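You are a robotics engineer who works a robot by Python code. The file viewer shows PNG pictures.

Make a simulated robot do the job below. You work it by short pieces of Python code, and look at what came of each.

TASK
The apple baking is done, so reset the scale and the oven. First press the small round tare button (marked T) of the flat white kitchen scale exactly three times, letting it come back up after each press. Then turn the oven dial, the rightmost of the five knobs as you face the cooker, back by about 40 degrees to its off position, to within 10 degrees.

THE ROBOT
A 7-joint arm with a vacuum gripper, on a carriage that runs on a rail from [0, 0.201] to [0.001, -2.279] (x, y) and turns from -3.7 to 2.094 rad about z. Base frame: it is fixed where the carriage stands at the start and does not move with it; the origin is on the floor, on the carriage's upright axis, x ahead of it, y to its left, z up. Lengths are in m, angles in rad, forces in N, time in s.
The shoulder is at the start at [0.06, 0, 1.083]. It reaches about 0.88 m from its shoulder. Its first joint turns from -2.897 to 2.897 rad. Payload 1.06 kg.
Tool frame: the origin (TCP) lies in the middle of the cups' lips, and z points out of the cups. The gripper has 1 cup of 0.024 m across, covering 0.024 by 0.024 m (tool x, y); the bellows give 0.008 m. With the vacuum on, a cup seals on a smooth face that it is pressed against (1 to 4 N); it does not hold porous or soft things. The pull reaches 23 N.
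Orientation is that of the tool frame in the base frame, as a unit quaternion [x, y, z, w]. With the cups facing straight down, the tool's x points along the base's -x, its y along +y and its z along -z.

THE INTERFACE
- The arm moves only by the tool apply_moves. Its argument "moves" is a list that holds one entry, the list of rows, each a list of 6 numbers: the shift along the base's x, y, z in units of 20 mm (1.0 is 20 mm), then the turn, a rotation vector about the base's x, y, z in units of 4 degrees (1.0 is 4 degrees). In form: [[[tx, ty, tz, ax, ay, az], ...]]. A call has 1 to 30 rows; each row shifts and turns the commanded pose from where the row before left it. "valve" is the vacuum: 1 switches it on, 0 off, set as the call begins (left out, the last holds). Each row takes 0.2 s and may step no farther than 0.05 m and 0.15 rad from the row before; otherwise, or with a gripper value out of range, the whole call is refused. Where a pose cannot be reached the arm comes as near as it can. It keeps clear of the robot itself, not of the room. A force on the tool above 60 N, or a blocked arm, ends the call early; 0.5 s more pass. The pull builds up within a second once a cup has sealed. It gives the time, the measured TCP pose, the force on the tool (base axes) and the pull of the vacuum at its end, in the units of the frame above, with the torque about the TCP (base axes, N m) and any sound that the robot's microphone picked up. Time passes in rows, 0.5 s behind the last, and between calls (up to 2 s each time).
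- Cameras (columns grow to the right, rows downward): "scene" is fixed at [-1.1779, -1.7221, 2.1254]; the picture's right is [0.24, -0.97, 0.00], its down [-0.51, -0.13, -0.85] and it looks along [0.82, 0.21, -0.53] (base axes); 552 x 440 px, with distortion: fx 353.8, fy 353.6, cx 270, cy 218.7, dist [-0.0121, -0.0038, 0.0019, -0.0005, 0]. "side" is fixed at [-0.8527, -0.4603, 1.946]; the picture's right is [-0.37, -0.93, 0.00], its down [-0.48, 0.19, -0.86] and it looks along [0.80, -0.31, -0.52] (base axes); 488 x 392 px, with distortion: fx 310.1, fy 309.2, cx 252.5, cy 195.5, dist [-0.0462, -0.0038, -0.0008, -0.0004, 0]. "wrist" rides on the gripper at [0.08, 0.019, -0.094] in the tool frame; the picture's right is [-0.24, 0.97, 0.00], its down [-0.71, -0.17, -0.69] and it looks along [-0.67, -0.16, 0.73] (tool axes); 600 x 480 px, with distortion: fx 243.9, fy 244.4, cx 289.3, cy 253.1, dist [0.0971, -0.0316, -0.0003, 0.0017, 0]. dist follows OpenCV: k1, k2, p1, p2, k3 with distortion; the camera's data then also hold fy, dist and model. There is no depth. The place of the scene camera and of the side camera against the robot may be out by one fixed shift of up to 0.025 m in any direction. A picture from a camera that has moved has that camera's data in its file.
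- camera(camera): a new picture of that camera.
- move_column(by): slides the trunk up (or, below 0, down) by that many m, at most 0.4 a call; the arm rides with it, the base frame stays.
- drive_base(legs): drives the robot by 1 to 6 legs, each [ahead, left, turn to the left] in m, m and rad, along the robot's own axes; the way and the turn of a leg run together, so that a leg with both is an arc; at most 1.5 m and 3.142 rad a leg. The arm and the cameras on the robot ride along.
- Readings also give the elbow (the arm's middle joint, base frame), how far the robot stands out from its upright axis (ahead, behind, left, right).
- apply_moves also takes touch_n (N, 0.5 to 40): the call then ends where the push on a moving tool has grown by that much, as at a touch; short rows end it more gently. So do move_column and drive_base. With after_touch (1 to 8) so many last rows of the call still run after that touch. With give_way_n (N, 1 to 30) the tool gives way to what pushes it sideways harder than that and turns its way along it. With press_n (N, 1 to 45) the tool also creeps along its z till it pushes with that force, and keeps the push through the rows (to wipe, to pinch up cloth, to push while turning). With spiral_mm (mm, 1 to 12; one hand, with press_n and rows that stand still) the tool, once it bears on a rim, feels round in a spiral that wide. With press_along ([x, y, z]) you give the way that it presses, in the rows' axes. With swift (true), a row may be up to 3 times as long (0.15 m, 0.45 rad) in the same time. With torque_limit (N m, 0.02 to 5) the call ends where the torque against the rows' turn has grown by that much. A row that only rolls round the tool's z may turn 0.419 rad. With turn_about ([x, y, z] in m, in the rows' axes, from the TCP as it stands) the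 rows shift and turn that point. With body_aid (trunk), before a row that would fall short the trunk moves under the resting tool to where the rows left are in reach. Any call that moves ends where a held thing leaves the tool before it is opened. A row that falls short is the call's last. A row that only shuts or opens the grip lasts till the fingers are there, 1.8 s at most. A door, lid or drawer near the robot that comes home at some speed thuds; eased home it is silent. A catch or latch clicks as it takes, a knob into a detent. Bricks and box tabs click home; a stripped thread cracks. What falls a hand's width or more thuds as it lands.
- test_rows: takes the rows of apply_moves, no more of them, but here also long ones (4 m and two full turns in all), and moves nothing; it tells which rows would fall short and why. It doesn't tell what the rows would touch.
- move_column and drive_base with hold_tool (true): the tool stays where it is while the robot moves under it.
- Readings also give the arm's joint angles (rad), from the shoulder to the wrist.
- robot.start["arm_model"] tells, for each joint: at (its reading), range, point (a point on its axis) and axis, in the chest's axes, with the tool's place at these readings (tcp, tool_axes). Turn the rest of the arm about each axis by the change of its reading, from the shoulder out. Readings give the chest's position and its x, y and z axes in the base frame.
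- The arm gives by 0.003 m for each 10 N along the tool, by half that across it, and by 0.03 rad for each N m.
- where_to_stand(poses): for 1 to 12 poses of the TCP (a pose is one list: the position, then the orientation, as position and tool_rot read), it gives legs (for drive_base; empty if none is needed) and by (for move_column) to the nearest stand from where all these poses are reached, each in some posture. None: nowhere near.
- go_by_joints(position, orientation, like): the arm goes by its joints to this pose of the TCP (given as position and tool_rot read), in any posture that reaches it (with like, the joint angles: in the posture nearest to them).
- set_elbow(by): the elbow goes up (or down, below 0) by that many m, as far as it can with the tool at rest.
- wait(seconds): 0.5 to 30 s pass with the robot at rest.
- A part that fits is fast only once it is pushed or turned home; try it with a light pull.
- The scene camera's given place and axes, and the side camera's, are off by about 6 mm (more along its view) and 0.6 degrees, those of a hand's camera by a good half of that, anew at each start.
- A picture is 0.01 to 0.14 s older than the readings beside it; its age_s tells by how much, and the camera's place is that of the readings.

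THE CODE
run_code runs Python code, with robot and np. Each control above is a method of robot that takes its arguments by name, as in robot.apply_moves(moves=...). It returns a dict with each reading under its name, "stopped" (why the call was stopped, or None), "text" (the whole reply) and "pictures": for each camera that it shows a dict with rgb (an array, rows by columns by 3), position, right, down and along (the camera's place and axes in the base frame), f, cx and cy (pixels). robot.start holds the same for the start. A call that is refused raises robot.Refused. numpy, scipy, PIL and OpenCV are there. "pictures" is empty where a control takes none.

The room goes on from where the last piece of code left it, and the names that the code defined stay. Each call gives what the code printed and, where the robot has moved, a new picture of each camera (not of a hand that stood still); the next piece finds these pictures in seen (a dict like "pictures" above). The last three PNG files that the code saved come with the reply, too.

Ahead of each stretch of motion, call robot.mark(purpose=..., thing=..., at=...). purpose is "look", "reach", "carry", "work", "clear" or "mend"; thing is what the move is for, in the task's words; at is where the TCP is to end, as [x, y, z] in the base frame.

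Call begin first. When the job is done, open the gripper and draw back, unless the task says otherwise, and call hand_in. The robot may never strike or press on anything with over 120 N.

Request:
begin()

```text
The code runs in /workdir/runs/start0.
clock: 0.0
position: [0.4444, -0.1093, 1.1948]
tool_rot: [0.0, 1.0, 0.0, 0.0]
wrist_force: [0.0, -0.2, 0.9]
ft_torque: [-0.01, 0.01, 0.01]
pull: 0.1
joint angles: [0.099, 0.038, -0.182, 1.696, 0.007, 1.407, -0.283]
elbow: [0.1073, -0.012, 1.4159]
trunk travel left (down, up): [-0.49, 0.1]
robot x, y, heading: [-0.0027, 0.0037, -0.002]
stands out: [0.49, 0.223, 0.411, 2.489]
chest position: [-0.0005, -0.0011, 1.0835]
chest axes: [[1.0, 0.0, 0.0], [0.0, 1.0, 0.0], [0.0, 0.0, 1.0]]
at 0 s; pictures: scene, wrist, side
```

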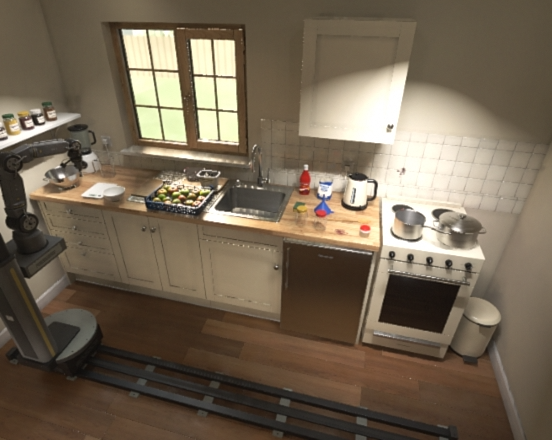

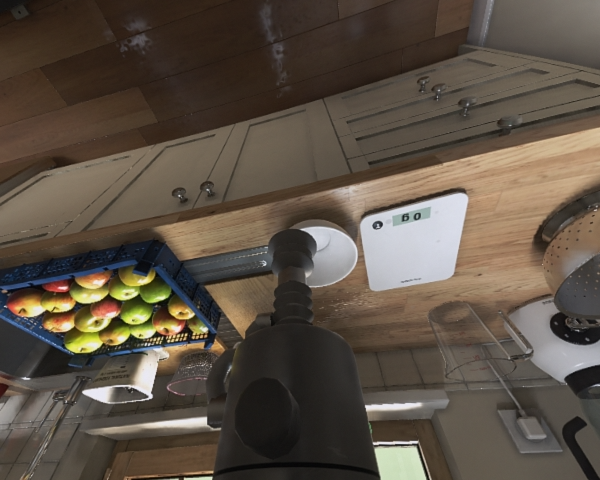

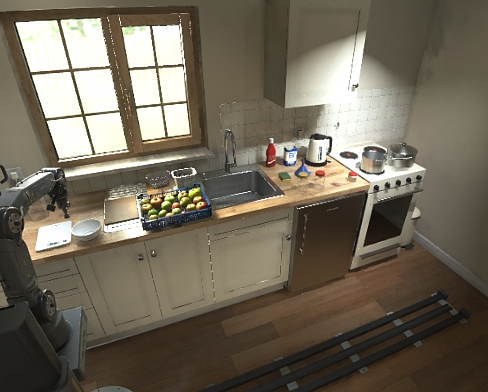

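```python
import cv2, os
from PIL import Image
s=robot.start
print({k:v for k,v in s.items() if k not in('pictures','text')})
for k,p in s['pictures'].items():
    print(k,{a:b for a,b in p.items() if a!='rgb'})
def crop(p,box,sc,name):
    im=Image.fromarray(p['rgb']).crop(box)
    im=im.resize((im.width*sc,im.height*sc),Image.BICUBIC); im.save(name)
P=s['pictures']
crop(P['wrist'],(340,170,490,310),6,'a.png')
crop(P['scene'],(370,220,500,300),8,'b.png')
crop(P['side'],(0,160,140,280),7,'c.png')
```

```text
{'stopped': None, 'clock': 0.0, 'position': [0.4444, -0.1093, 1.1948], 'tool_rot': [0.0, 1.0, 0.0, 0.0], 'wrist_force': [0.0, -0.2, 0.9], 'ft_torque': [-0.01, 0.01, 0.01], 'pull': 0.1, 'joint angles': [0.099, 0.038, -0.182, 1.696, 0.007, 1.407, -0.283], 'elbow': [0.1073, -0.012, 1.4159], 'trunk travel left (down, up)': [-0.49, 0.1], 'robot x, y, heading': [-0.0027, 0.0037, -0.002], 'stands out': [0.49, 0.223, 0.411, 2.489], 'chest position': [-0.0005, -0.0011, 1.0835], 'chest axes': [[1.0, 0.0, 0.0], [0.0, 1.0, 0.0], [0.0, 0.0, 1.0]], 'arm_model': {'at': [0.09948, 0.03822, -0.18169, 1.69733, 0.00698, 1.40674, -0.28222], 'range': [[-2.86234, 2.86234], [-1.46608, 2.05949], [-2.56563, 2.56563], [0.03491, 2.56563], [-2.86234, 2.86234], [-2.00713, 2.00713], [-3.00197, 3.00197]], 'point': [[0.06, 0.0, -0.1637], [0.06, 0.0, 0.0], [0.0638, -0.0004, 0.0993], [0.1081, -0.0115, 0.3297], [0.2194, -0.0435, 0.3481], [0.4434, -0.1085, 0.3095], [0.4434, -0.1085, 0.2395]], 'axis': [[0.0, 0.0, -1.0], [0.0994, 0.995, 0.0], [0.038, -0.0038, 0.9993], [0.2774, 0.9607, -0.0069], [0.9475, -0.2748, -0.1633], [0.2785, 0.9604, 0.0001], [0.0, 0.0001, -1.0]], 'slides': [False, False, False, False, False, False, False], 'tcp': [0.4434, -0.1085, 0.1115], 'tool_axes': [[-1.0, 0.0001, 0.0], [0.0001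, 1.0, 0.0001], [0.0, 0.0001, -1.0]]}}
scene {'position': array([-1.1779, -1.7221,  2.1254]), 'right': array([ 0.2444, -0.9697,  0.    ]), 'down': array([-0.5121, -0.129 , -0.8492]), 'along': array([ 0.8235,  0.2075, -0.5281]), 'f': 353.8, 'cx': 270.0, 'cy': 218.7, 'fy': 353.6, 'dist': array([-0.0121, -0.0038,  0.0019, -0.0005,  0.    ]), 'model': 'radial', 'age_s': 0.09}
wrist {'position': array([ 0.3646, -0.0891,  1.2872]), 'right': array([ 0.2348,  0.972 , -0.0018]), 'down': array([ 0.7089, -0.1698,  0.6846]), 'along': array([ 0.6652, -0.162 , -0.7289]), 'f': 243.9, 'cx': 289.3, 'cy': 253.1, 'fy': 244.4, 'dist': array([ 0.0971, -0.0316, -0.0003,  0.0017,  0.    ]), 'model': 'radial', 'age_s': 0.036}
side {'position': array([-0.8527, -0.4603,  1.946 ]), 'right': array([-0.3652, -0.9309,  0.    ]), 'down': array([-0.4809,  0.1887, -0.8562]), 'along': array([ 0.7971, -0.3127, -0.5166]), 'f': 310.1, 'cx': 252.5, 'cy': 195.5, 'fy': 309.2, 'dist': array([-0.0462, -0.0038, -0.0008, -0.0004,  0.    ]), 'model': 'radial', 'age_s': 0.062}
at 0 s; pictures: a.png, b.png, c.png
```

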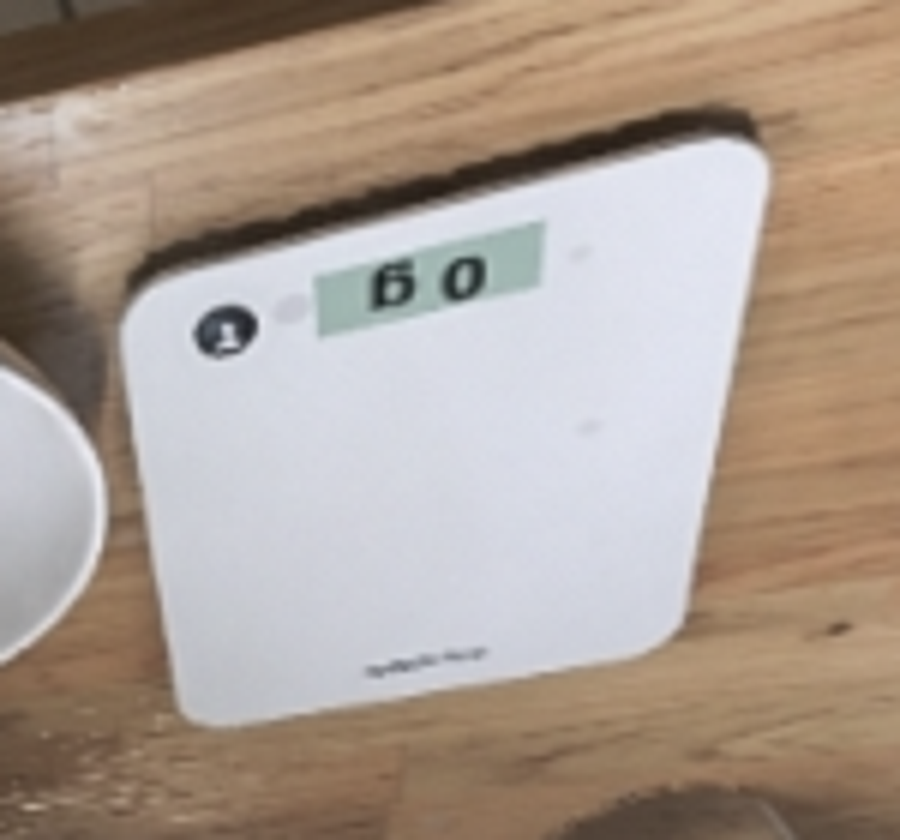

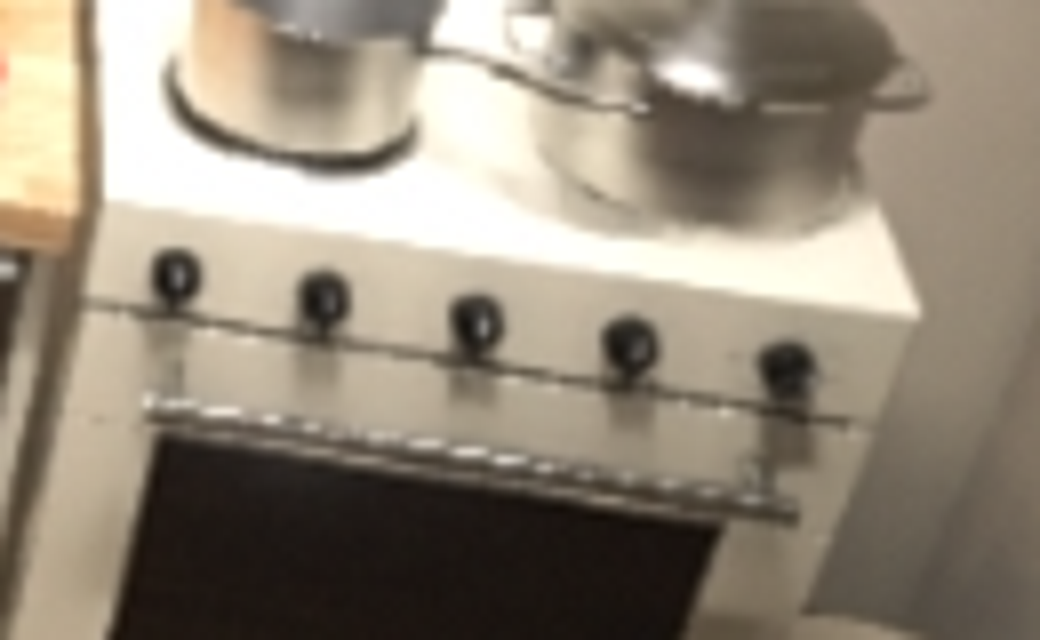

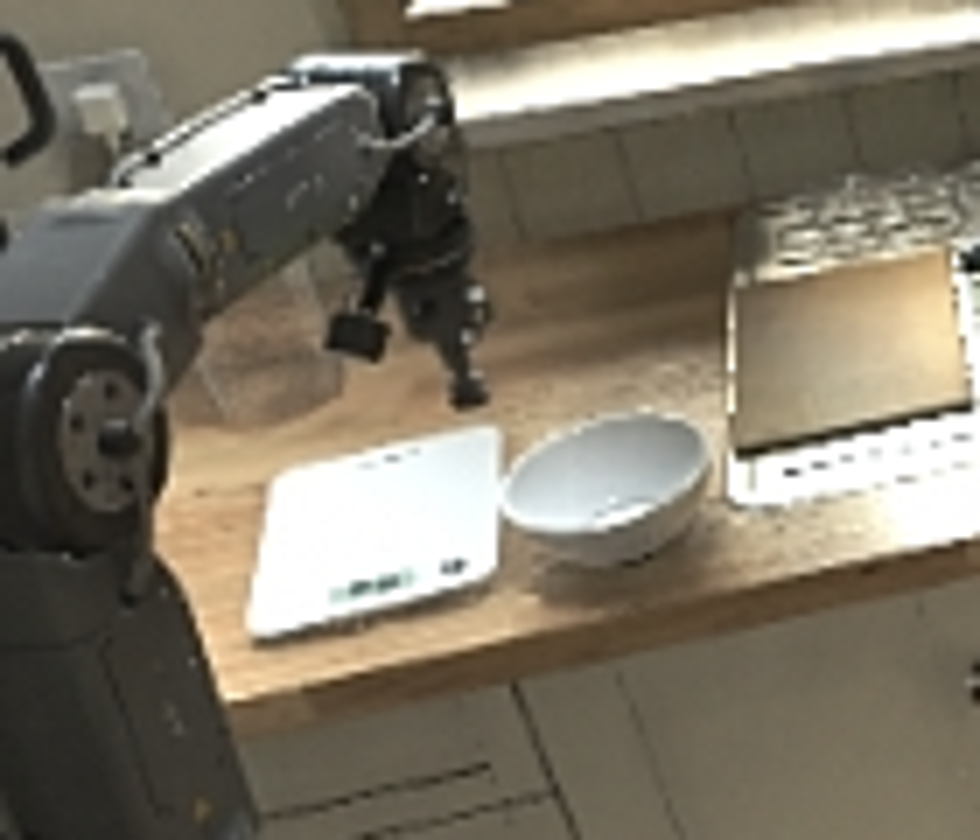

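```python
from scipy.spatial.transform import Rotation as R
def K(p): return np.array([[p['f'],0,p['cx']],[0,p['fy'],p['cy']],[0,0,1.]])
def M(p): return np.array([p['right'],p['down'],p['along']],float).T
def ray(p,uv):
    n=cv2.undistortPointsIter(np.array([[uv]],float),K(p),np.array(p['dist'],float),None,None,(3,100,1e-9))[0,0]
    d=M(p)@np.array([n[0],n[1],1]); return np.array(p['position'],float),d/np.linalg.norm(d)
def proj(p,X):
    X=np.atleast_2d(X).astype(float)
    c=(np.linalg.inv(M(p))@(X-p['position']).T).T
    return cv2.projectPoints(c,np.zeros(3),np.zeros(3),K(p),np.array(p['dist'],float))[0][:,0]
def tri(obs):
    A=np.zeros((3,3));b=np.zeros(3);rs=[ray(p,uv) for p,uv in obs]
    for o,d in rs:
        Q=np.eye(3)-np.outer(d,d);A+=Q;b+=Q@o
    X=np.linalg.solve(A,b)
    return X,[float(np.linalg.norm(np.cross(X-o,d))) for o,d in rs]
def plane(p,uv,ax,v):
    o,d=ray(p,uv);return o+d*(v-o[ax])/d[ax]
def c2(box,sc,u,v): return (box[0]+(u+.5)/sc-.5,box[1]+(v+.5)/sc-.5)
wb=(340,170);sb=(0,160)
for n,w,sd in [('T',(226,331),(453,566)),('FL',(755,143),(255,632)),('FR',(130,298),(497,572)),('BR',(185,718),(498,428)),('BL',(677,645),(275,472))]:
    print(n,tri([(P['wrist'],c2(wb,6,*w)),(P['side'],c2(sb,7,*sd))]))
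print(proj(P['side'],s['position']),c2(sb,7,468,403), proj(P['scene'],s['position']), proj(P['wrist'],s['position']))
crop(P['side'],(340,140,440,220),10,'a.png')
crop(P['scene'],(40,130,150,220),9,'b.png')
```

```text
T (array([0.67215962, 0.00527869, 0.91470329]), [0.0009128493392280272, 0.0009128493392279272])
FL (array([0.64037987, 0.13809387, 0.91522801]), [0.0017036131300421945, 0.0017036131300423184])
FR (array([ 0.65501223, -0.02433779,  0.91230652]), [0.0012623256920449276, 0.0012623256920448471])
BR (array([ 0.86113207, -0.00923755,  0.91491844]), [0.0030165949170615635, 0.0030165949170615092])
BL (array([0.86076452, 0.16157011, 0.91262205]), [0.001239472317206832, 0.0012394723172069926])
[[ 66.60202428 215.23178778]] (66.42857142857143, 217.14285714285714) [[ 79.6339495  178.40525189]] [[287.8508049  246.65007679]]
at 0 s; pictures: a.png, b.png
```

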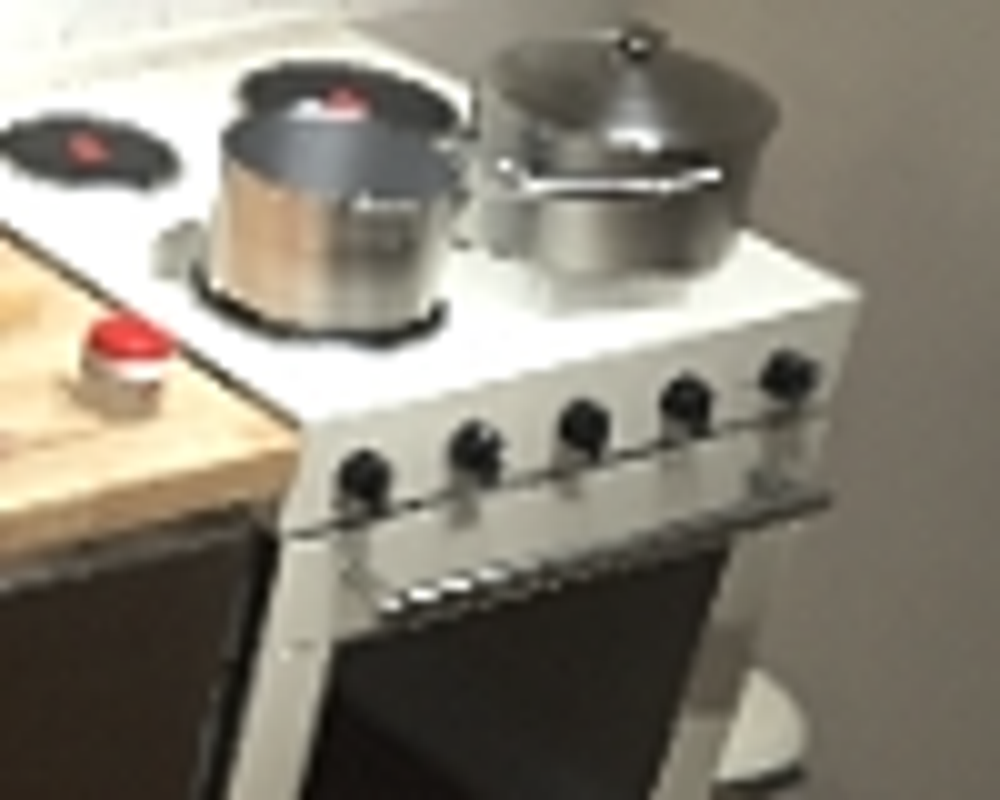

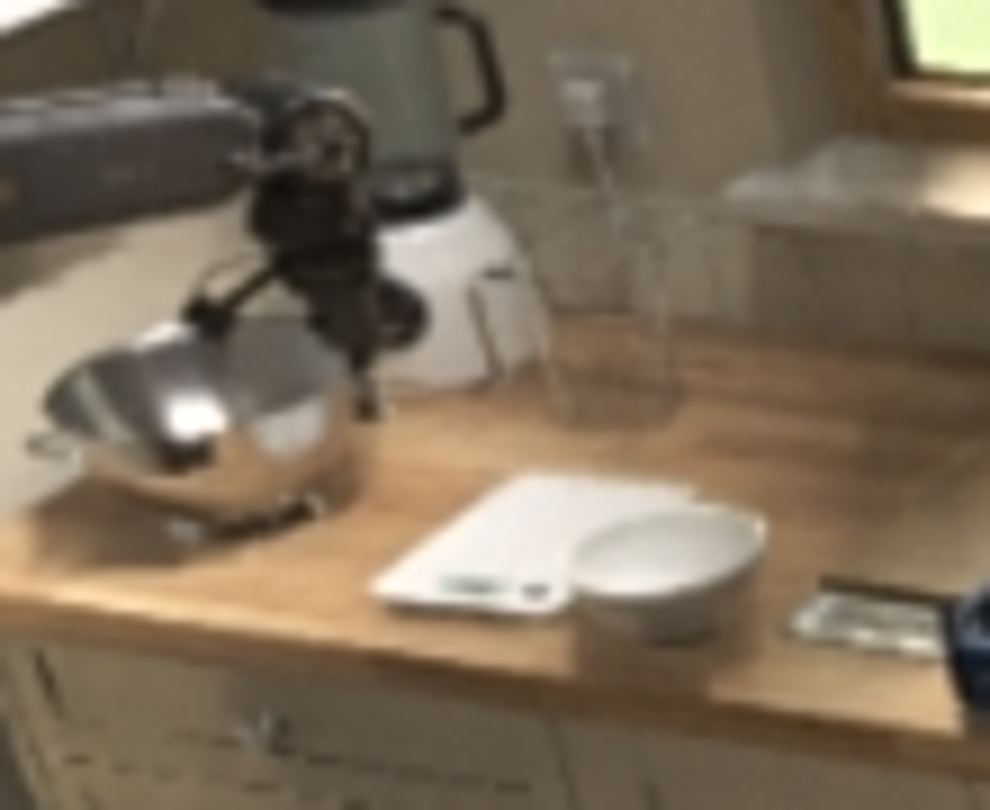

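```python
sc_k=[(176,276),(324,297),(476,321),(630,345),(786,368)]
sd_k=[(364,478),(475,450),(584,426),(686,402),(787,377)]
for a,b in zip(sc_k,sd_k):
    print(tri([(P['scene'],c2((370,220),8,*a)),(P['side'],c2((340,140),10,*b))]))
print('corner',tri([(P['scene'],c2((370,220),8,920,318)),(P['side'],c2((340,140),10,860,294))]))
print('handle',tri([(P['scene'],c2((370,220),8,797,510)),(P['side'],c2((340,140),10,830,495))]))
print('T scene',tri([(P['scene'],c2((40,130),9,537,591)),(P['wrist'],c2(wb,6,226,331))]))
for z in (0.95,0.96):
  print([plane(P['wrist'],uv,2,z).round(3) for uv in [(357,255),(345,232),(320,221),(345,277),(320,287)]])
  print([plane(P['side'],c2(sb,7,*uv),2,z).round(3) for uv in [(503,495),(710,450),(600,530),(620,413)]])
def rows_to(p0,q0,p1,q1,n,ease=True):
    p0=np.array(p0,float);p1=np.array(p1,float)
    rv=(R.from_quat(q1)*R.from_quat(q0).inv()).as_rotvec()
    t=np.linspace(0,1,n+1)
    if ease: t=0.5*t+0.5*(0.5-0.5*np.cos(np.pi*t))
    return [list(map(float,np.r_[(p1-p0)*d/0.02,np.degrees(rv)*d/4])) for d in np.diff(t)]
def show(r): print({k:v for k,v in r.items() if k not in('pictures','text','chest axes','stands out')})
rows=rows_to(s['position'],s['tool_rot'],[0.668,0.005,0.985],[0,1,0,0],12)
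print(robot.test_rows(moves=[rows+[[0,0,-4,0,0,0]]])['text'])
```

```text
(array([ 0.63867103, -2.01699359,  0.83026022]), [0.0040334268472879764, 0.004033426847287725])
(array([ 0.64059076, -2.12319136,  0.83032679]), [0.004890374657762432, 0.004890374657762404])
(array([ 0.64132601, -2.23055574,  0.82857582]), [0.005332607194374566, 0.005332607194374713])
(array([ 0.64515086, -2.33833452,  0.82543578]), [0.006197283400423002, 0.006197283400422928])
(array([ 0.64567057, -2.44433021,  0.82587939]), [0.007090883239810569, 0.007090883239810688])
corner (array([ 0.6637529 , -2.52383189,  0.87472013]), [0.008256814877509453, 0.008256814877510016])
handle (array([ 0.59082834, -2.46341647,  0.7432611 ]), [0.008086638034270016, 0.008086638034269986])
T scene (array([ 0.66015185, -0.00648876,  0.94419933]), [0.01052922569443422, 0.010529225694434268])
[array([ 0.707, -0.041,  0.95 ]), array([ 0.646, -0.058,  0.95 ]), array([ 0.612, -0.096,  0.95 ]), array([ 0.765, -0.068,  0.95 ]), array([ 0.786, -0.123,  0.95 ])]
[array([ 0.7  , -0.036,  0.95 ]), array([ 0.706, -0.185,  0.95 ]), array([ 0.627, -0.11 ,  0.95 ]), array([ 0.786, -0.115,  0.95 ])]
[array([ 0.697, -0.042,  0.96 ]), array([ 0.638, -0.059,  0.96 ]), array([ 0.605, -0.096,  0.96 ]), array([ 0.753, -0.068,  0.96 ]), array([ 0.773, -0.122,  0.96 ])]
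[array([ 0.685, -0.04 ,  0.96 ]), array([ 0.69 , -0.188,  0.96 ]), array([ 0.612, -0.113,  0.96 ]), array([ 0.769, -0.118,  0.96 ])]
every row is in reach
at 0 s; pictures: scene, wrist, side
```

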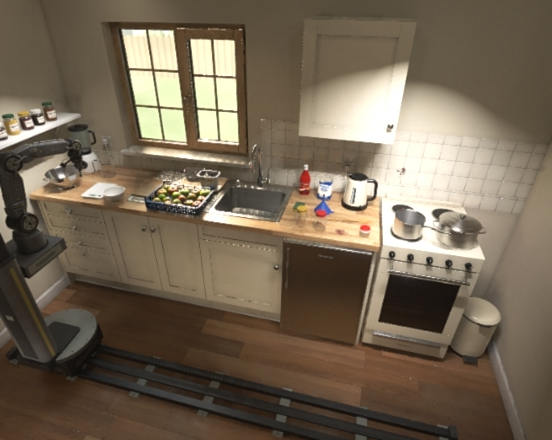

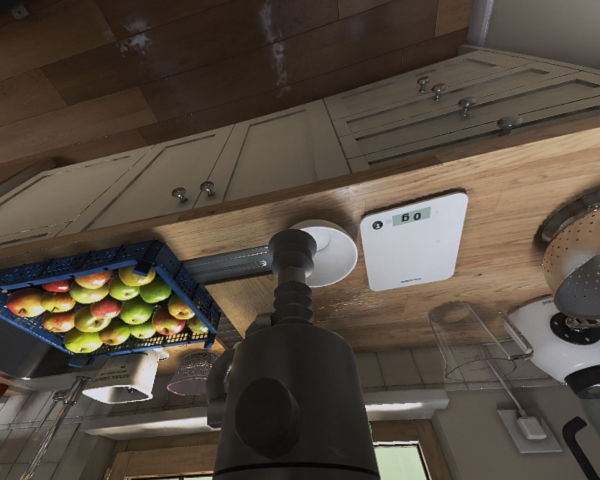

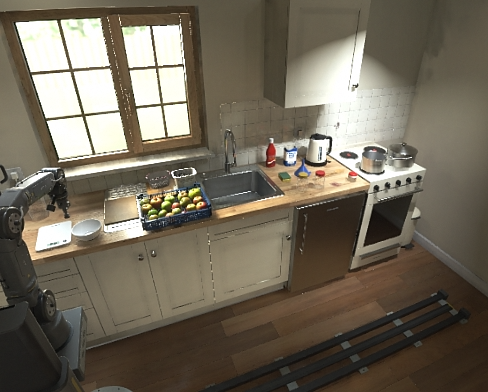

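```python
tgt=[0.671,0.005,0.968]
robot.mark(purpose="reach",thing="tare button of the kitchen scale",at=tgt)
r=robot.apply_moves(moves=[rows_to(s['position'],s['tool_rot'],tgt,[0,1,0,0],12)],valve=0)
show(r)
W1=robot.camera(camera='wrist')['pictures']['wrist']
print(proj(W1,[0.672,0.005,0.915]))
crop(W1,(220,130,400,290),6,'a.png')
```

```text
{'stopped': None, 'clock': 2.9, 'position': [0.6701, 0.0059, 0.967], 'tool_rot': [0.0, 1.0, 0.0, -0.001], 'wrist_force': [0.3, -0.9, 0.6], 'ft_torque': [0.03, 0.01, 0.01], 'pull': 0.1, 'joint angles': [-0.052, 0.871, -0.077, 1.108, 0.065, 1.166, -0.023], 'elbow': [0.3369, 0.0108, 1.2689], "joints allow a turn about the tool's z of": [3.316, -3.316], 'trunk travel left (down, up)': [-0.49, 0.1], 'robot x, y, heading': [-0.0027, 0.0037, -0.002], 'chest position': [-0.0006, -0.0011, 1.0835]}
[[290.03823244 194.68696343]]
at 3 s; pictures: scene, wrist, side, a.png
```

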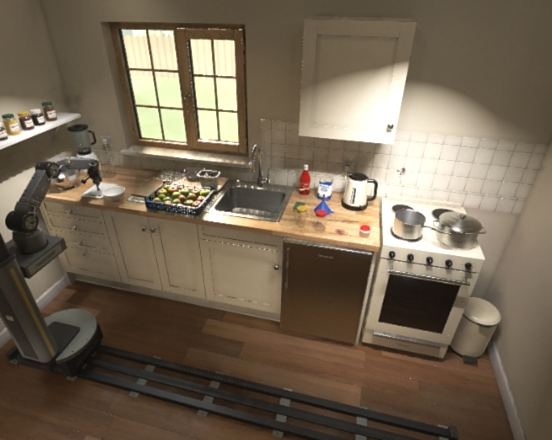

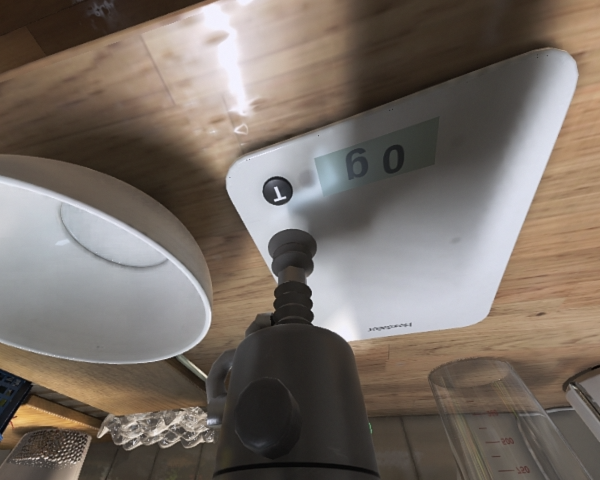

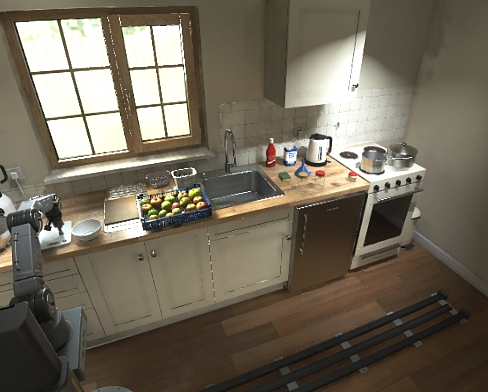

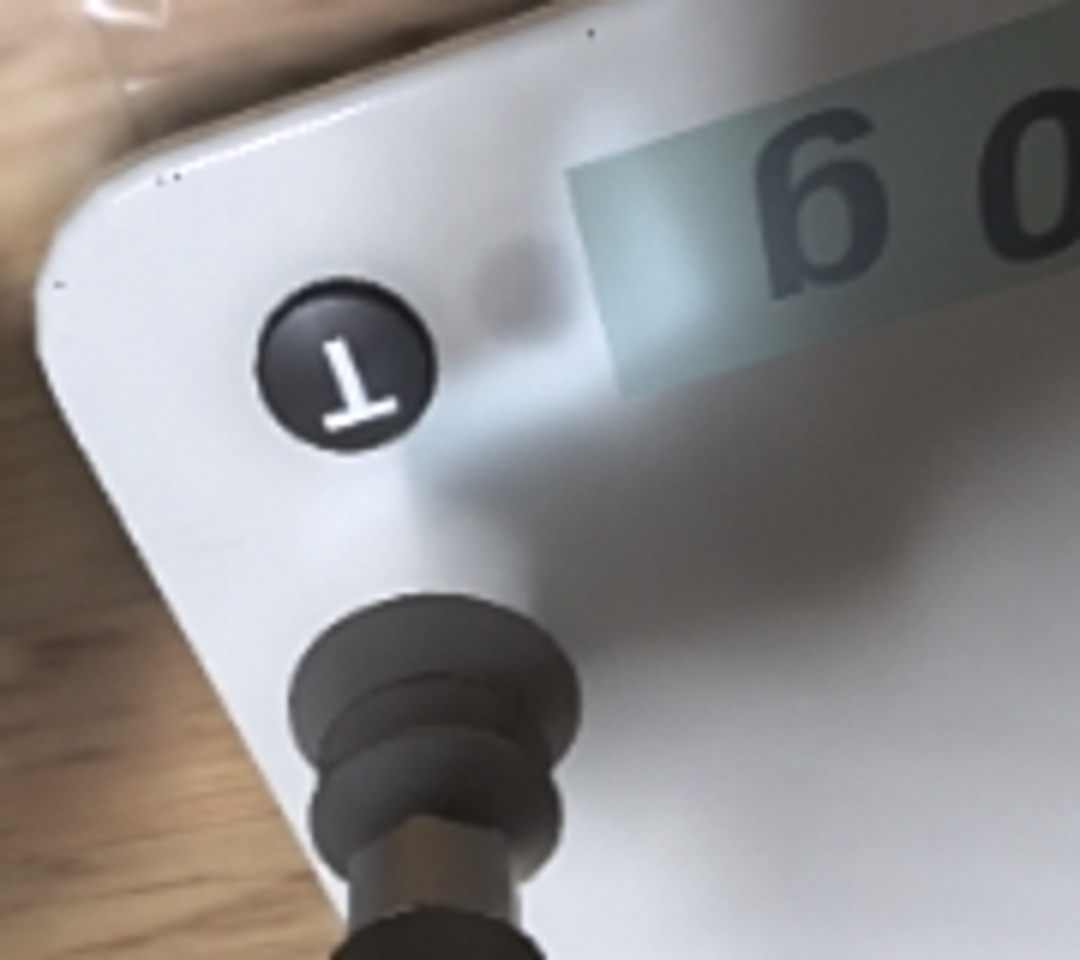

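```python
W0=P['wrist']
b1=(220,130)
for n,a,b in [('T',(226,332),(346,368)),('d1',(314,276),(566,170)),('d2',(320,338),(624,400))]:
    print(n,tri([(W0,c2(wb,6,*a)),(W1,c2(b1,6,*b))]))
print(tri([(W0,c2(wb,6,546,220)),(W1,(439,116.5))]),tri([(W0,c2(wb,6,541,289)),(W1,(435,164))]))
# cup rim overlay
tcp=np.array(r['position']);Rt=R.from_quat(r['tool_rot']).as_matrix()
th=np.linspace(0,2*np.pi,60)
ring=tcp+(Rt@np.array([0.012*np.cos(th),0.012*np.sin(th),0*th])).T
uv=proj(W1,ring)
print(uv.min(0),uv.max(0), c2(b1,6,290,594),c2(b1,6,581,705))
print(W1['position'],Rt.T@(W1['position']-tcp))
for z in (0.91,0.915,0.92,0.925):
    print(plane(W1,c2(b1,6,346,368),2,z), np.linalg.norm(plane(W1,c2(b1,6,257,368),2,z)-plane(W1,c2(b1,6,436,364),2,z)))
```

```text
T (array([6.58964789e-01, 3.24464809e-04, 9.31232676e-01]), [0.00016568615745589577, 0.00016568615745574323])
d1 (array([0.64559748, 0.02436843, 0.93010397]), [2.504363795379263e-05, 2.5043637954036678e-05])
d2 (array([0.66826752, 0.02648102, 0.931439  ]), [0.000376751500800857, 0.0003767515008009571])
(array([0.64134861, 0.08341786, 0.93070731]), [7.519351012410237e-05, 7.519351012415307e-05]) (array([0.66356493, 0.08449431, 0.93290076]), [0.00012326509804219145, 0.00012326509804230665])
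[267.53216967 224.52402872] [314.74701095 260.29918742] (267.9166666666667, 228.58333333333331) (316.4166666666667, 247.08333333333331)
[0.5906 0.0242 1.061 ] [ 0.07968784  0.0183     -0.09384081]
[ 0.66996331 -0.0034684   0.91      ] 0.020337038907905117
[ 0.66733539 -0.00255223  0.915     ] 0.019663627023537404
[ 0.66470747 -0.00163606  0.92      ] 0.018990215139169687
[ 6.62079541e-01 -7.19884029e-04  9.25000000e-01] 0.01831680325480197
at 3 s; pictures: none, as the robot has not moved
```

```python
def avg(cam,n=4):
    ps=[robot.camera(camera=cam)['pictures'][cam] for _ in range(n)]
    p=dict(ps[-1]);p['rgb']=np.mean([q['rgb'] for q in ps],0).round().astype(np.uint8);return p
S1=avg('side');C1=avg('scene')
crop(S1,(35,205,95,260),16,'a.png');crop(C1,(75,165,125,210),20,'b.png')
for p,b,sc in((S1,(35,205),16),(C1,(75,165),20)):
    for X in (tcp,[0.659,0.0003,0.931],[0.6673,-0.0025,0.915]):
        print((proj(p,X)[0]-b+.5)*sc-.5)
```

```text
[425.35500989 451.57366229]
[475.05345094 554.93590831]
[502.56578432 576.09333929]
[443.29787026 561.71853777]
[462.63688215 667.6912497 ]
[495.82066104 697.22837636]
at 3 s; pictures: a.png, b.png
```

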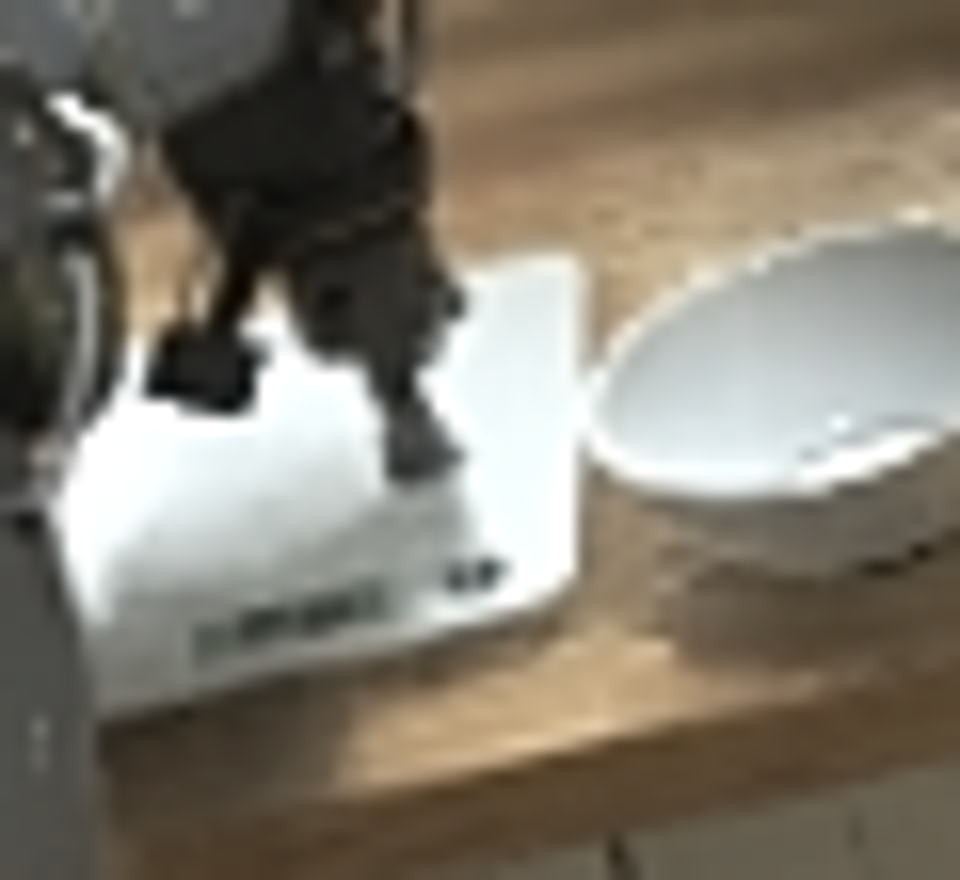

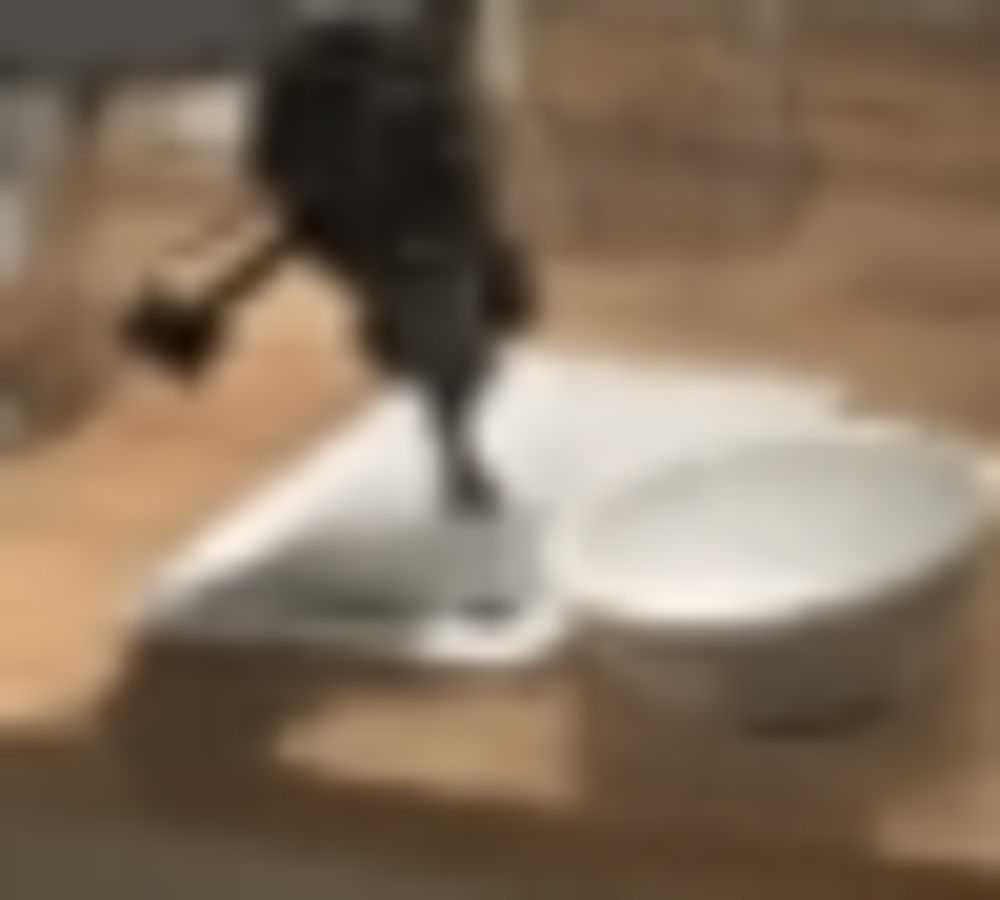

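```python
hover=np.array([0.660,-0.001,0.940])
robot.mark(purpose="reach",thing="tare button of the kitchen scale",at=hover.tolist())
r=robot.apply_moves(moves=[rows_to(tgt,[0,1,0,0],hover,[0,1,0,0],4)])
show(r);Wh=r['pictures'].get('wrist') or robot.camera(camera='wrist')['pictures']['wrist']
robot.mark(purpose="work",thing="tare button, first press",at=[0.660,-0.001,0.921])
r1=robot.apply_moves(moves=[[[0,0,-0.15,0,0,0]]*2+[[0,0,-0.075,0,0,0]]*16],touch_n=6)
show(r1);Wp=r1['pictures'].get('wrist') or robot.camera(camera='wrist')['pictures']['wrist']
up=hover[2]-r1['position'][2]
robot.mark(purpose="work",thing="tare button, let it come back up",at=hover.tolist())
r=robot.apply_moves(moves=[[[0,0,up/0.02/3,0,0,0]]*3])
show(r)
print(r1['text'])
crop(Wh,(220,150,500,320),4,'a.png');crop(Wp,(220,150,500,320),4,'b.png')
```

```text
{'stopped': None, 'clock': 4.2, 'position': [0.6596, -0.0004, 0.9402], 'tool_rot': [0.0, 1.0, 0.0, 0.0], 'wrist_force': [-0.1, -0.4, -0.4], 'ft_torque': [0.01, -0.02, -0.03], 'pull': 0.0, 'joint angles': [-0.044, 0.866, -0.075, 1.203, 0.066, 1.075, -0.037], 'elbow': [0.3345, 0.0098, 1.2707], "joints allow a turn about the tool's z of": [3.491, -3.316], 'trunk travel left (down, up)': [-0.49, 0.1], 'robot x, y, heading': [-0.0027, 0.0037, -0.002], 'chest position': [-0.0005, -0.0011, 1.0835]}
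{'stopped': "stopped in row 15: the force on the tool changed by as much as was asked; the commanded pose now lies on the row's line, as far along as the tool got", 'clock': 7.7, 'position': [0.6591, -0.0005, 0.9225], 'tool_rot': [0.0, 1.0, 0.0, 0.001], 'wrist_force': [-0.3, 0.5, 5.7], 'ft_torque': [-0.02, 0.0, -0.01], 'pull': 0.0, 'joint angles': [-0.044, 0.887, -0.073, 1.218, 0.066, 1.038, -0.037], 'elbow': [0.3394, 0.0078, 1.2629], "joints allow a turn about the tool's z of": [3.491, -3.316], 'trunk travel left (down, up)': [-0.49, 0.1], 'robot x, y, heading': [-0.0027, 0.0037, -0.002], 'chest position': [-0.0008, -0.0011, 1.0834], 'heard': 'click', 'stopped in row 15': "the force on the tool changed by as much as was asked; the commanded pose now lies on the row's line, as far along as the tool got"}
{'stopped': None, 'clock': 8.8, 'position': [0.6585, -0.001, 0.938], 'tool_rot': [0.0, 1.0, 0.0, 0.0], 'wrist_force': [-0.4, -0.5, -0.1], 'ft_torque': [-0.01, -0.02, -0.06], 'pull': 0.1, 'joint angles': [-0.044, 0.867, -0.075, 1.204, 0.065, 1.072, -0.035], 'elbow': [0.3362, 0.0091, 1.2702], "joints allow a turn about the tool's z of": [3.491, -3.316], 'trunk travel left (down, up)': [-0.49, 0.1], 'robot x, y, heading': [-0.0027, 0.0037, -0.002], 'chest position': [-0.0004, -0.0011, 1.0834]}
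clock: 7.7
position: [0.6591, -0.0005, 0.9225]
tool_rot: [0.0, 1.0, 0.0, 0.001]
wrist_force: [-0.3, 0.5, 5.7]
ft_torque: [-0.02, 0.0, -0.01]
pull: 0.0
joint angles: [-0.044, 0.887, -0.073, 1.218, 0.066, 1.038, -0.037]
elbow: [0.3394, 0.0078, 1.2629]
joints allow a turn about the tool's z of: [3.491, -3.316]
trunk travel left (down, up): [-0.49, 0.1]
robot x, y, heading: [-0.0027, 0.0037, -0.002]
stands out: [0.701, 0.223, 0.411, 2.489]
chest position: [-0.0008, -0.0011, 1.0834]
chest axes: [[1.0, 0.0, 0.0003], [0.0, 1.0, 0.0], [-0.0003, 0.0, 1.0]]
heard: click
stopped in row 15: the force on the tool changed by as much as was asked; the commanded pose now lies on the row's line, as far along as the tool got
at 9 s; pictures: scene, wrist, side, a.png, b.png
```

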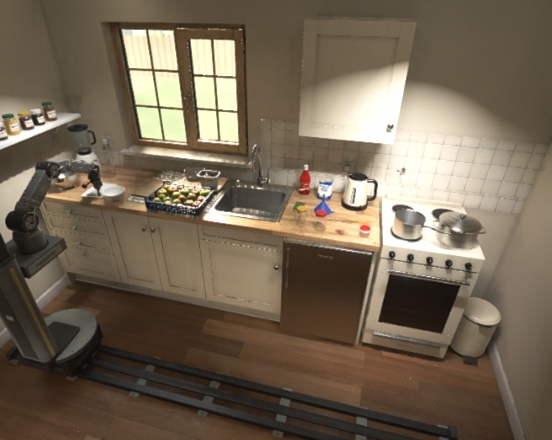

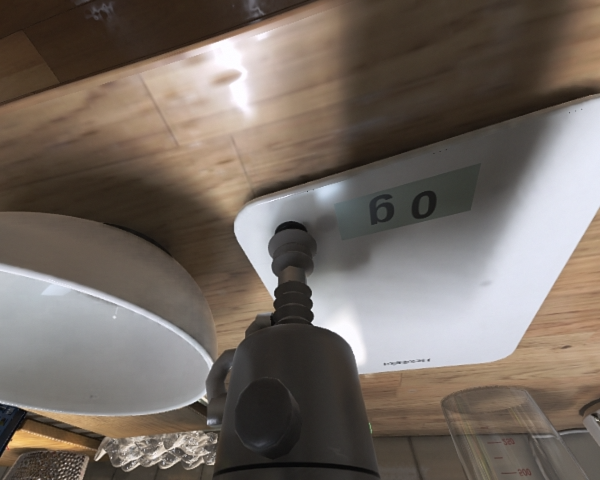

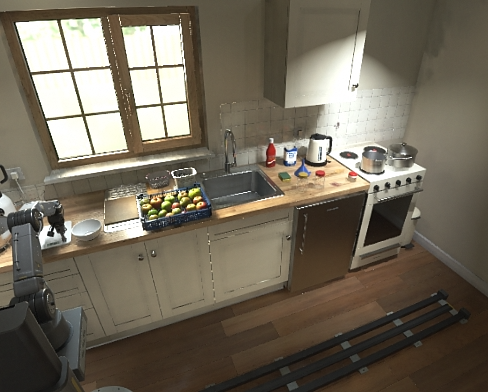

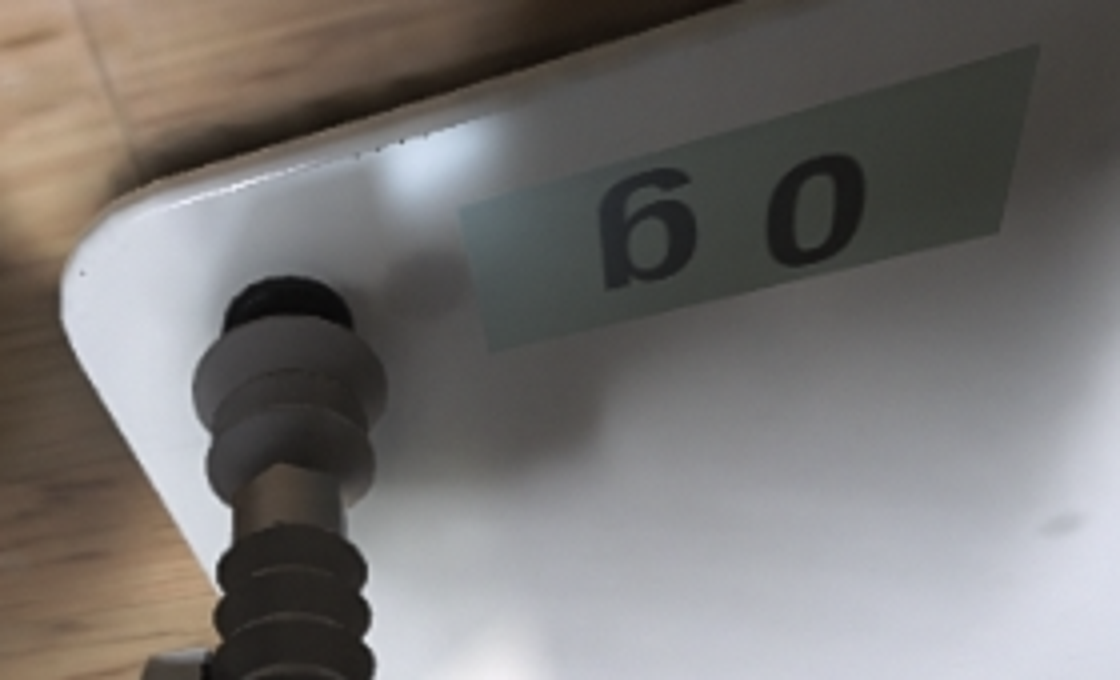

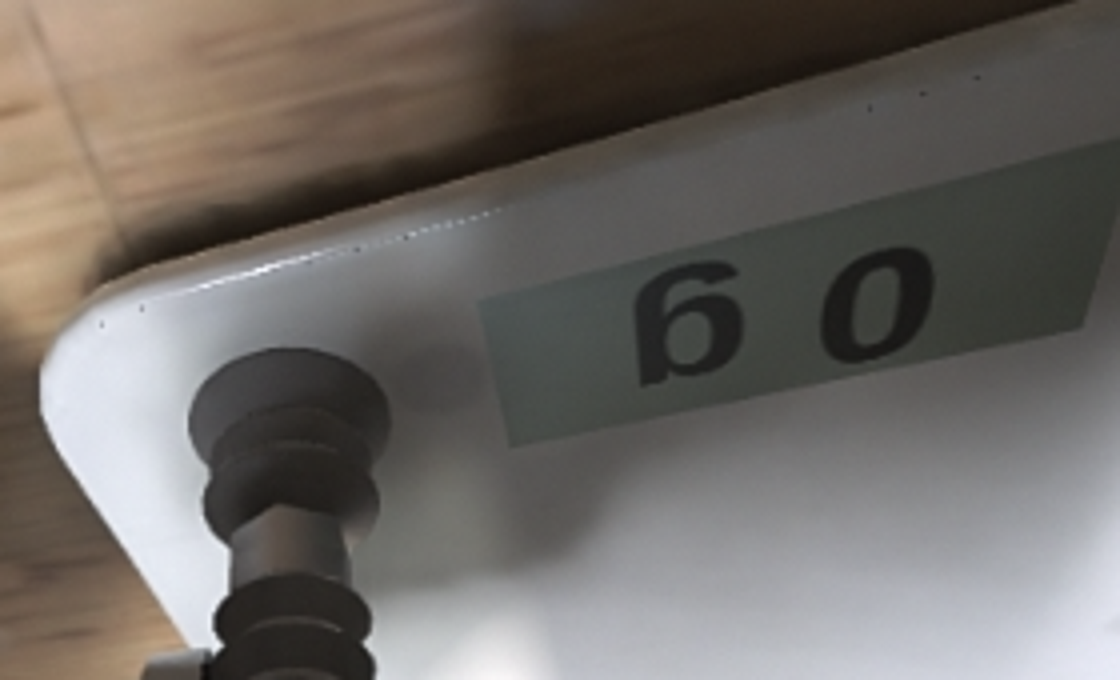

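```python
robot.mark(purpose="work",thing="tare button, second press and release",at=[0.660,-0.001,0.938])
r=robot.apply_moves(moves=[[[0,0,-0.15,0,0,0]]*2+[[0,0,-0.075,0,0,0]]*14+[[0,0,0.0175/0.02/3,0,0,0]]*3],touch_n=6,after_touch=3)
print(r['text'])
```

```text
clock: 12.9
position: [0.6587, -0.0006, 0.9379]
tool_rot: [0.0, 1.0, 0.0, 0.0]
wrist_force: [-0.4, 0.0, 0.1]
ft_torque: [-0.01, -0.03, 0.0]
pull: 0.1
joint angles: [-0.042, 0.866, -0.073, 1.208, 0.065, 1.07, -0.037]
elbow: [0.3366, 0.0086, 1.2711]
joints allow a turn about the tool's z of: [3.491, -3.316]
a touch in row 13; it went on from row 17
trunk travel left (down, up): [-0.49, 0.1]
robot x, y, heading: [-0.0027, 0.0037, -0.002]
stands out: [0.702, 0.223, 0.411, 2.489]
chest position: [-0.0004, -0.0011, 1.0834]
chest axes: [[1.0, 0.0, -0.0001], [0.0, 1.0, 0.0], [0.0001, 0.0, 1.0]]
heard: click
at 13 s; pictures: scene, wrist, side
```

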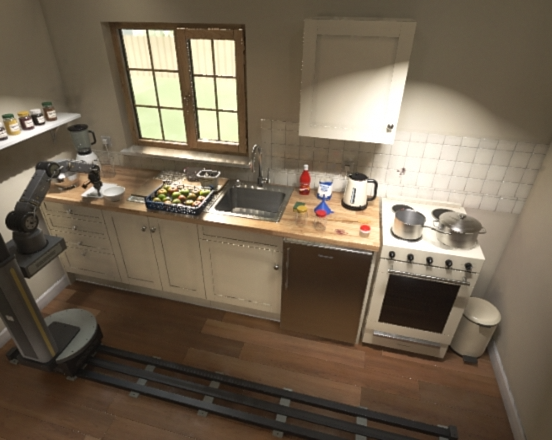

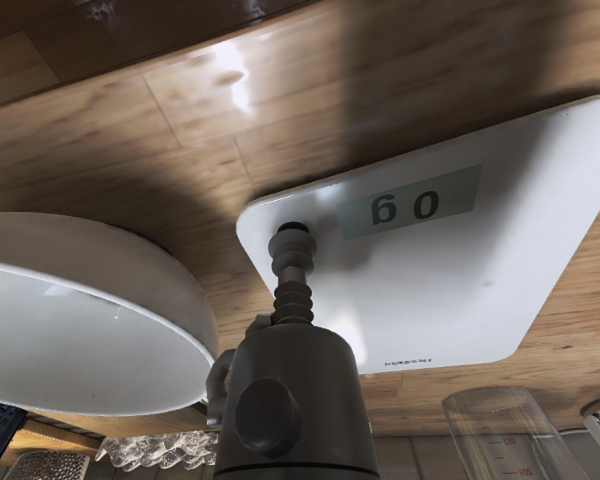

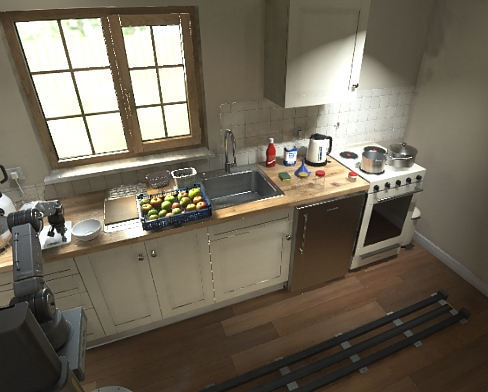

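```python
robot.mark(purpose="work",thing="tare button, third press and release",at=[0.660,-0.001,0.938])
r=robot.apply_moves(moves=[[[0.02,0,-0.15,0,0,0]]*2+[[0,0,-0.075,0,0,0]]*14+[[0,0,0.0175/0.02/3,0,0,0]]*3],touch_n=6,after_touch=3)
print(r['text'])
# tool z along +x, camera (tool x) down / up / sideways
qd=(R.from_rotvec([0,-np.pi/2,0])*R.from_quat([0,1,0,0]))
print(qd.as_matrix().round(2))
for roll in (0,90,180,-90):
    ps=[[x,-2.444,0.83]+list((R.from_rotvec([np.radians(roll+d),0,0])*qd).as_quat()) for x,d in((0.54,0),(0.64,0),(0.64,-45),(0.64,45))]
    print(roll,robot.where_to_stand(poses=[[float(v) for v in p] for p in ps])['text'])
```

```text
clock: 17.0
position: [0.6596, 0.0002, 0.9354]
tool_rot: [0.0, 1.0, 0.0, 0.0]
wrist_force: [-0.4, 0.9, 0.9]
ft_torque: [0.02, 0.01, 0.0]
pull: 0.0
joint angles: [-0.042, 0.869, -0.073, 1.203, 0.063, 1.072, -0.035]
elbow: [0.3367, 0.0101, 1.2683]
joints allow a turn about the tool's z of: [3.491, -3.316]
a touch in row 13; it went on from row 17
trunk travel left (down, up): [-0.49, 0.1]
robot x, y, heading: [-0.0027, 0.0037, -0.002]
stands out: [0.702, 0.223, 0.411, 2.489]
chest position: [-0.0004, -0.0011, 1.0834]
chest axes: [[1.0, 0.0, -0.0001], [0.0, 1.0, 0.0], [0.0001, 0.0, 1.0]]
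heard: click
[[-0.  0.  1.]
 [ 0.  1.  0.]
 [-1.  0. -0.]]
0 legs: None
by: None
90 legs: None
by: None
180 legs: None
by: None
-90 legs: None
by: None
at 17 s; pictures: scene, wrist, side
```

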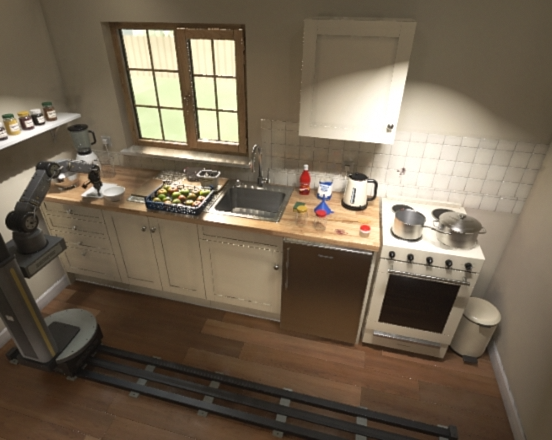

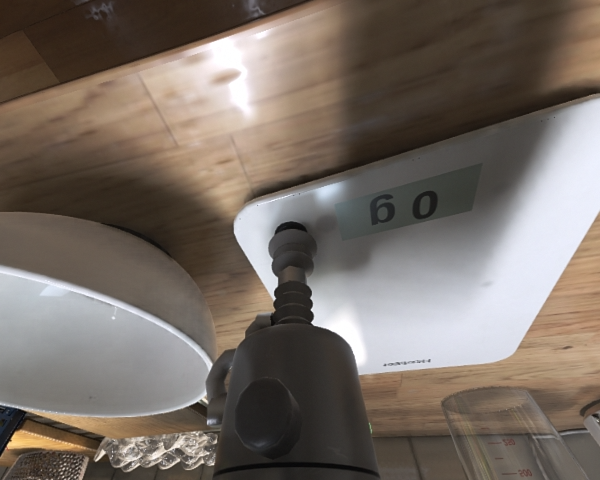

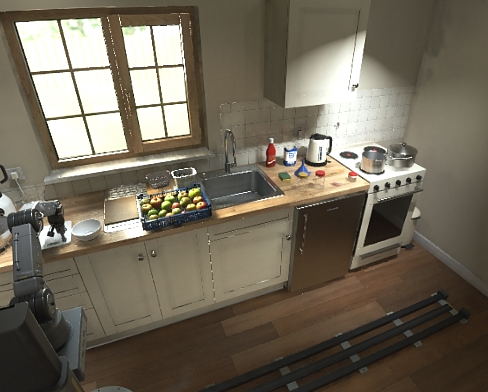

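```python
from scipy.spatial.transform import Slerp
def path_rows(ps,Rs):
    return [list(map(float,np.r_[(ps[i+1]-ps[i])/0.02,np.degrees((Rs[i+1]*Rs[i].inv()).as_rotvec())/4])) for i in range(len(ps)-1)]
def bez(c,t):
    c=[np.array(x,float) for x in c]
    while len(c)>1: c=[(1-t)*a+t*b for a,b in zip(c[:-1],c[1:])]
    return c[0]
Rdown=R.from_quat([0,1,0,0])
def Rtool(pitch,roll): return R.from_rotvec([0,-np.radians(pitch),0])*Rdown*R.from_rotvec([0,0,np.radians(roll)])
p0=np.array([0.6595,-0.0005,0.9365])
n=24
ts=np.linspace(0,1,n+1)
def sm(t): t=np.clip(t,0,1); return 0.5*t+0.5*(0.5-0.5*np.cos(np.pi*t))
ps=[bez([p0,[0.655,0,1.02],[0.52,0.0,1.02],[0.46,-0.08,0.95]],sm(t)) for t in ts]
for roll in (-120,120):
    Rs=[Rtool(90*sm((t-0.08)/0.92),roll*sm((t-0.08)/0.92)) for t in ts]
    rows=path_rows(ps,Rs)
    print(max(np.linalg.norm(x[3:]) for x in rows)*4/57.3,max(np.linalg.norm(x[:3]) for x in rows)*.02)
    ext=path_rows([ps[-1],np.array([0.58,-0.175,0.83]),np.array([0.65,-0.175,0.83])],[Rs[-1]]*3)
    print(roll,robot.test_rows(moves=[rows+ext+[[0,0,0,-45/4,0,0],[0,0,0,90/4,0,0]]])['text'])
C2=avg('scene',8);S2=avg('side',8)
crop(C2,(380,240,490,295),10,'a.png');crop(C2,(260,200,552,440),4,'b.png')
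print('fridge handle/front',tri([(C2,(284,241)),(S2,(296,209))]))
print('wall foot',plane(C2,(492,352),2,0),plane(C2,(518,438),2,0))
```

```text
0.15208504668387185 0.01468763374457659
-120 would fall short: row 18, 19, 20, 21, 22, 23, 24 (row 18: joint 4 at its end (1 is at the shoulder); short by 0.004 m and 0.017 rad; another posture of the arm reaches the last pose; with body_aid the robot looks for a place from which the rows are in reach)
0.15208504668387185 0.01468763374457659
120 would fall short: row 18, 19, 20, 21, 22, 23, 24 (row 18: joint 4 at its end (1 is at the shoulder); short by 0.004 m and 0.017 rad; another posture of the arm reaches the last pose; with body_aid the robot looks for a place from which the rows are in reach)
fridge handle/front (array([ 0.64009125, -1.35662349,  0.80497852]), [9.055817158555866e-05, 9.055817158560061e-05])
wall foot [ 0.78378392 -2.85858065  0.        ] [ 0.17856613 -2.84884919  0.        ]
at 17 s; pictures: scene, wrist, side, a.png, b.png
```

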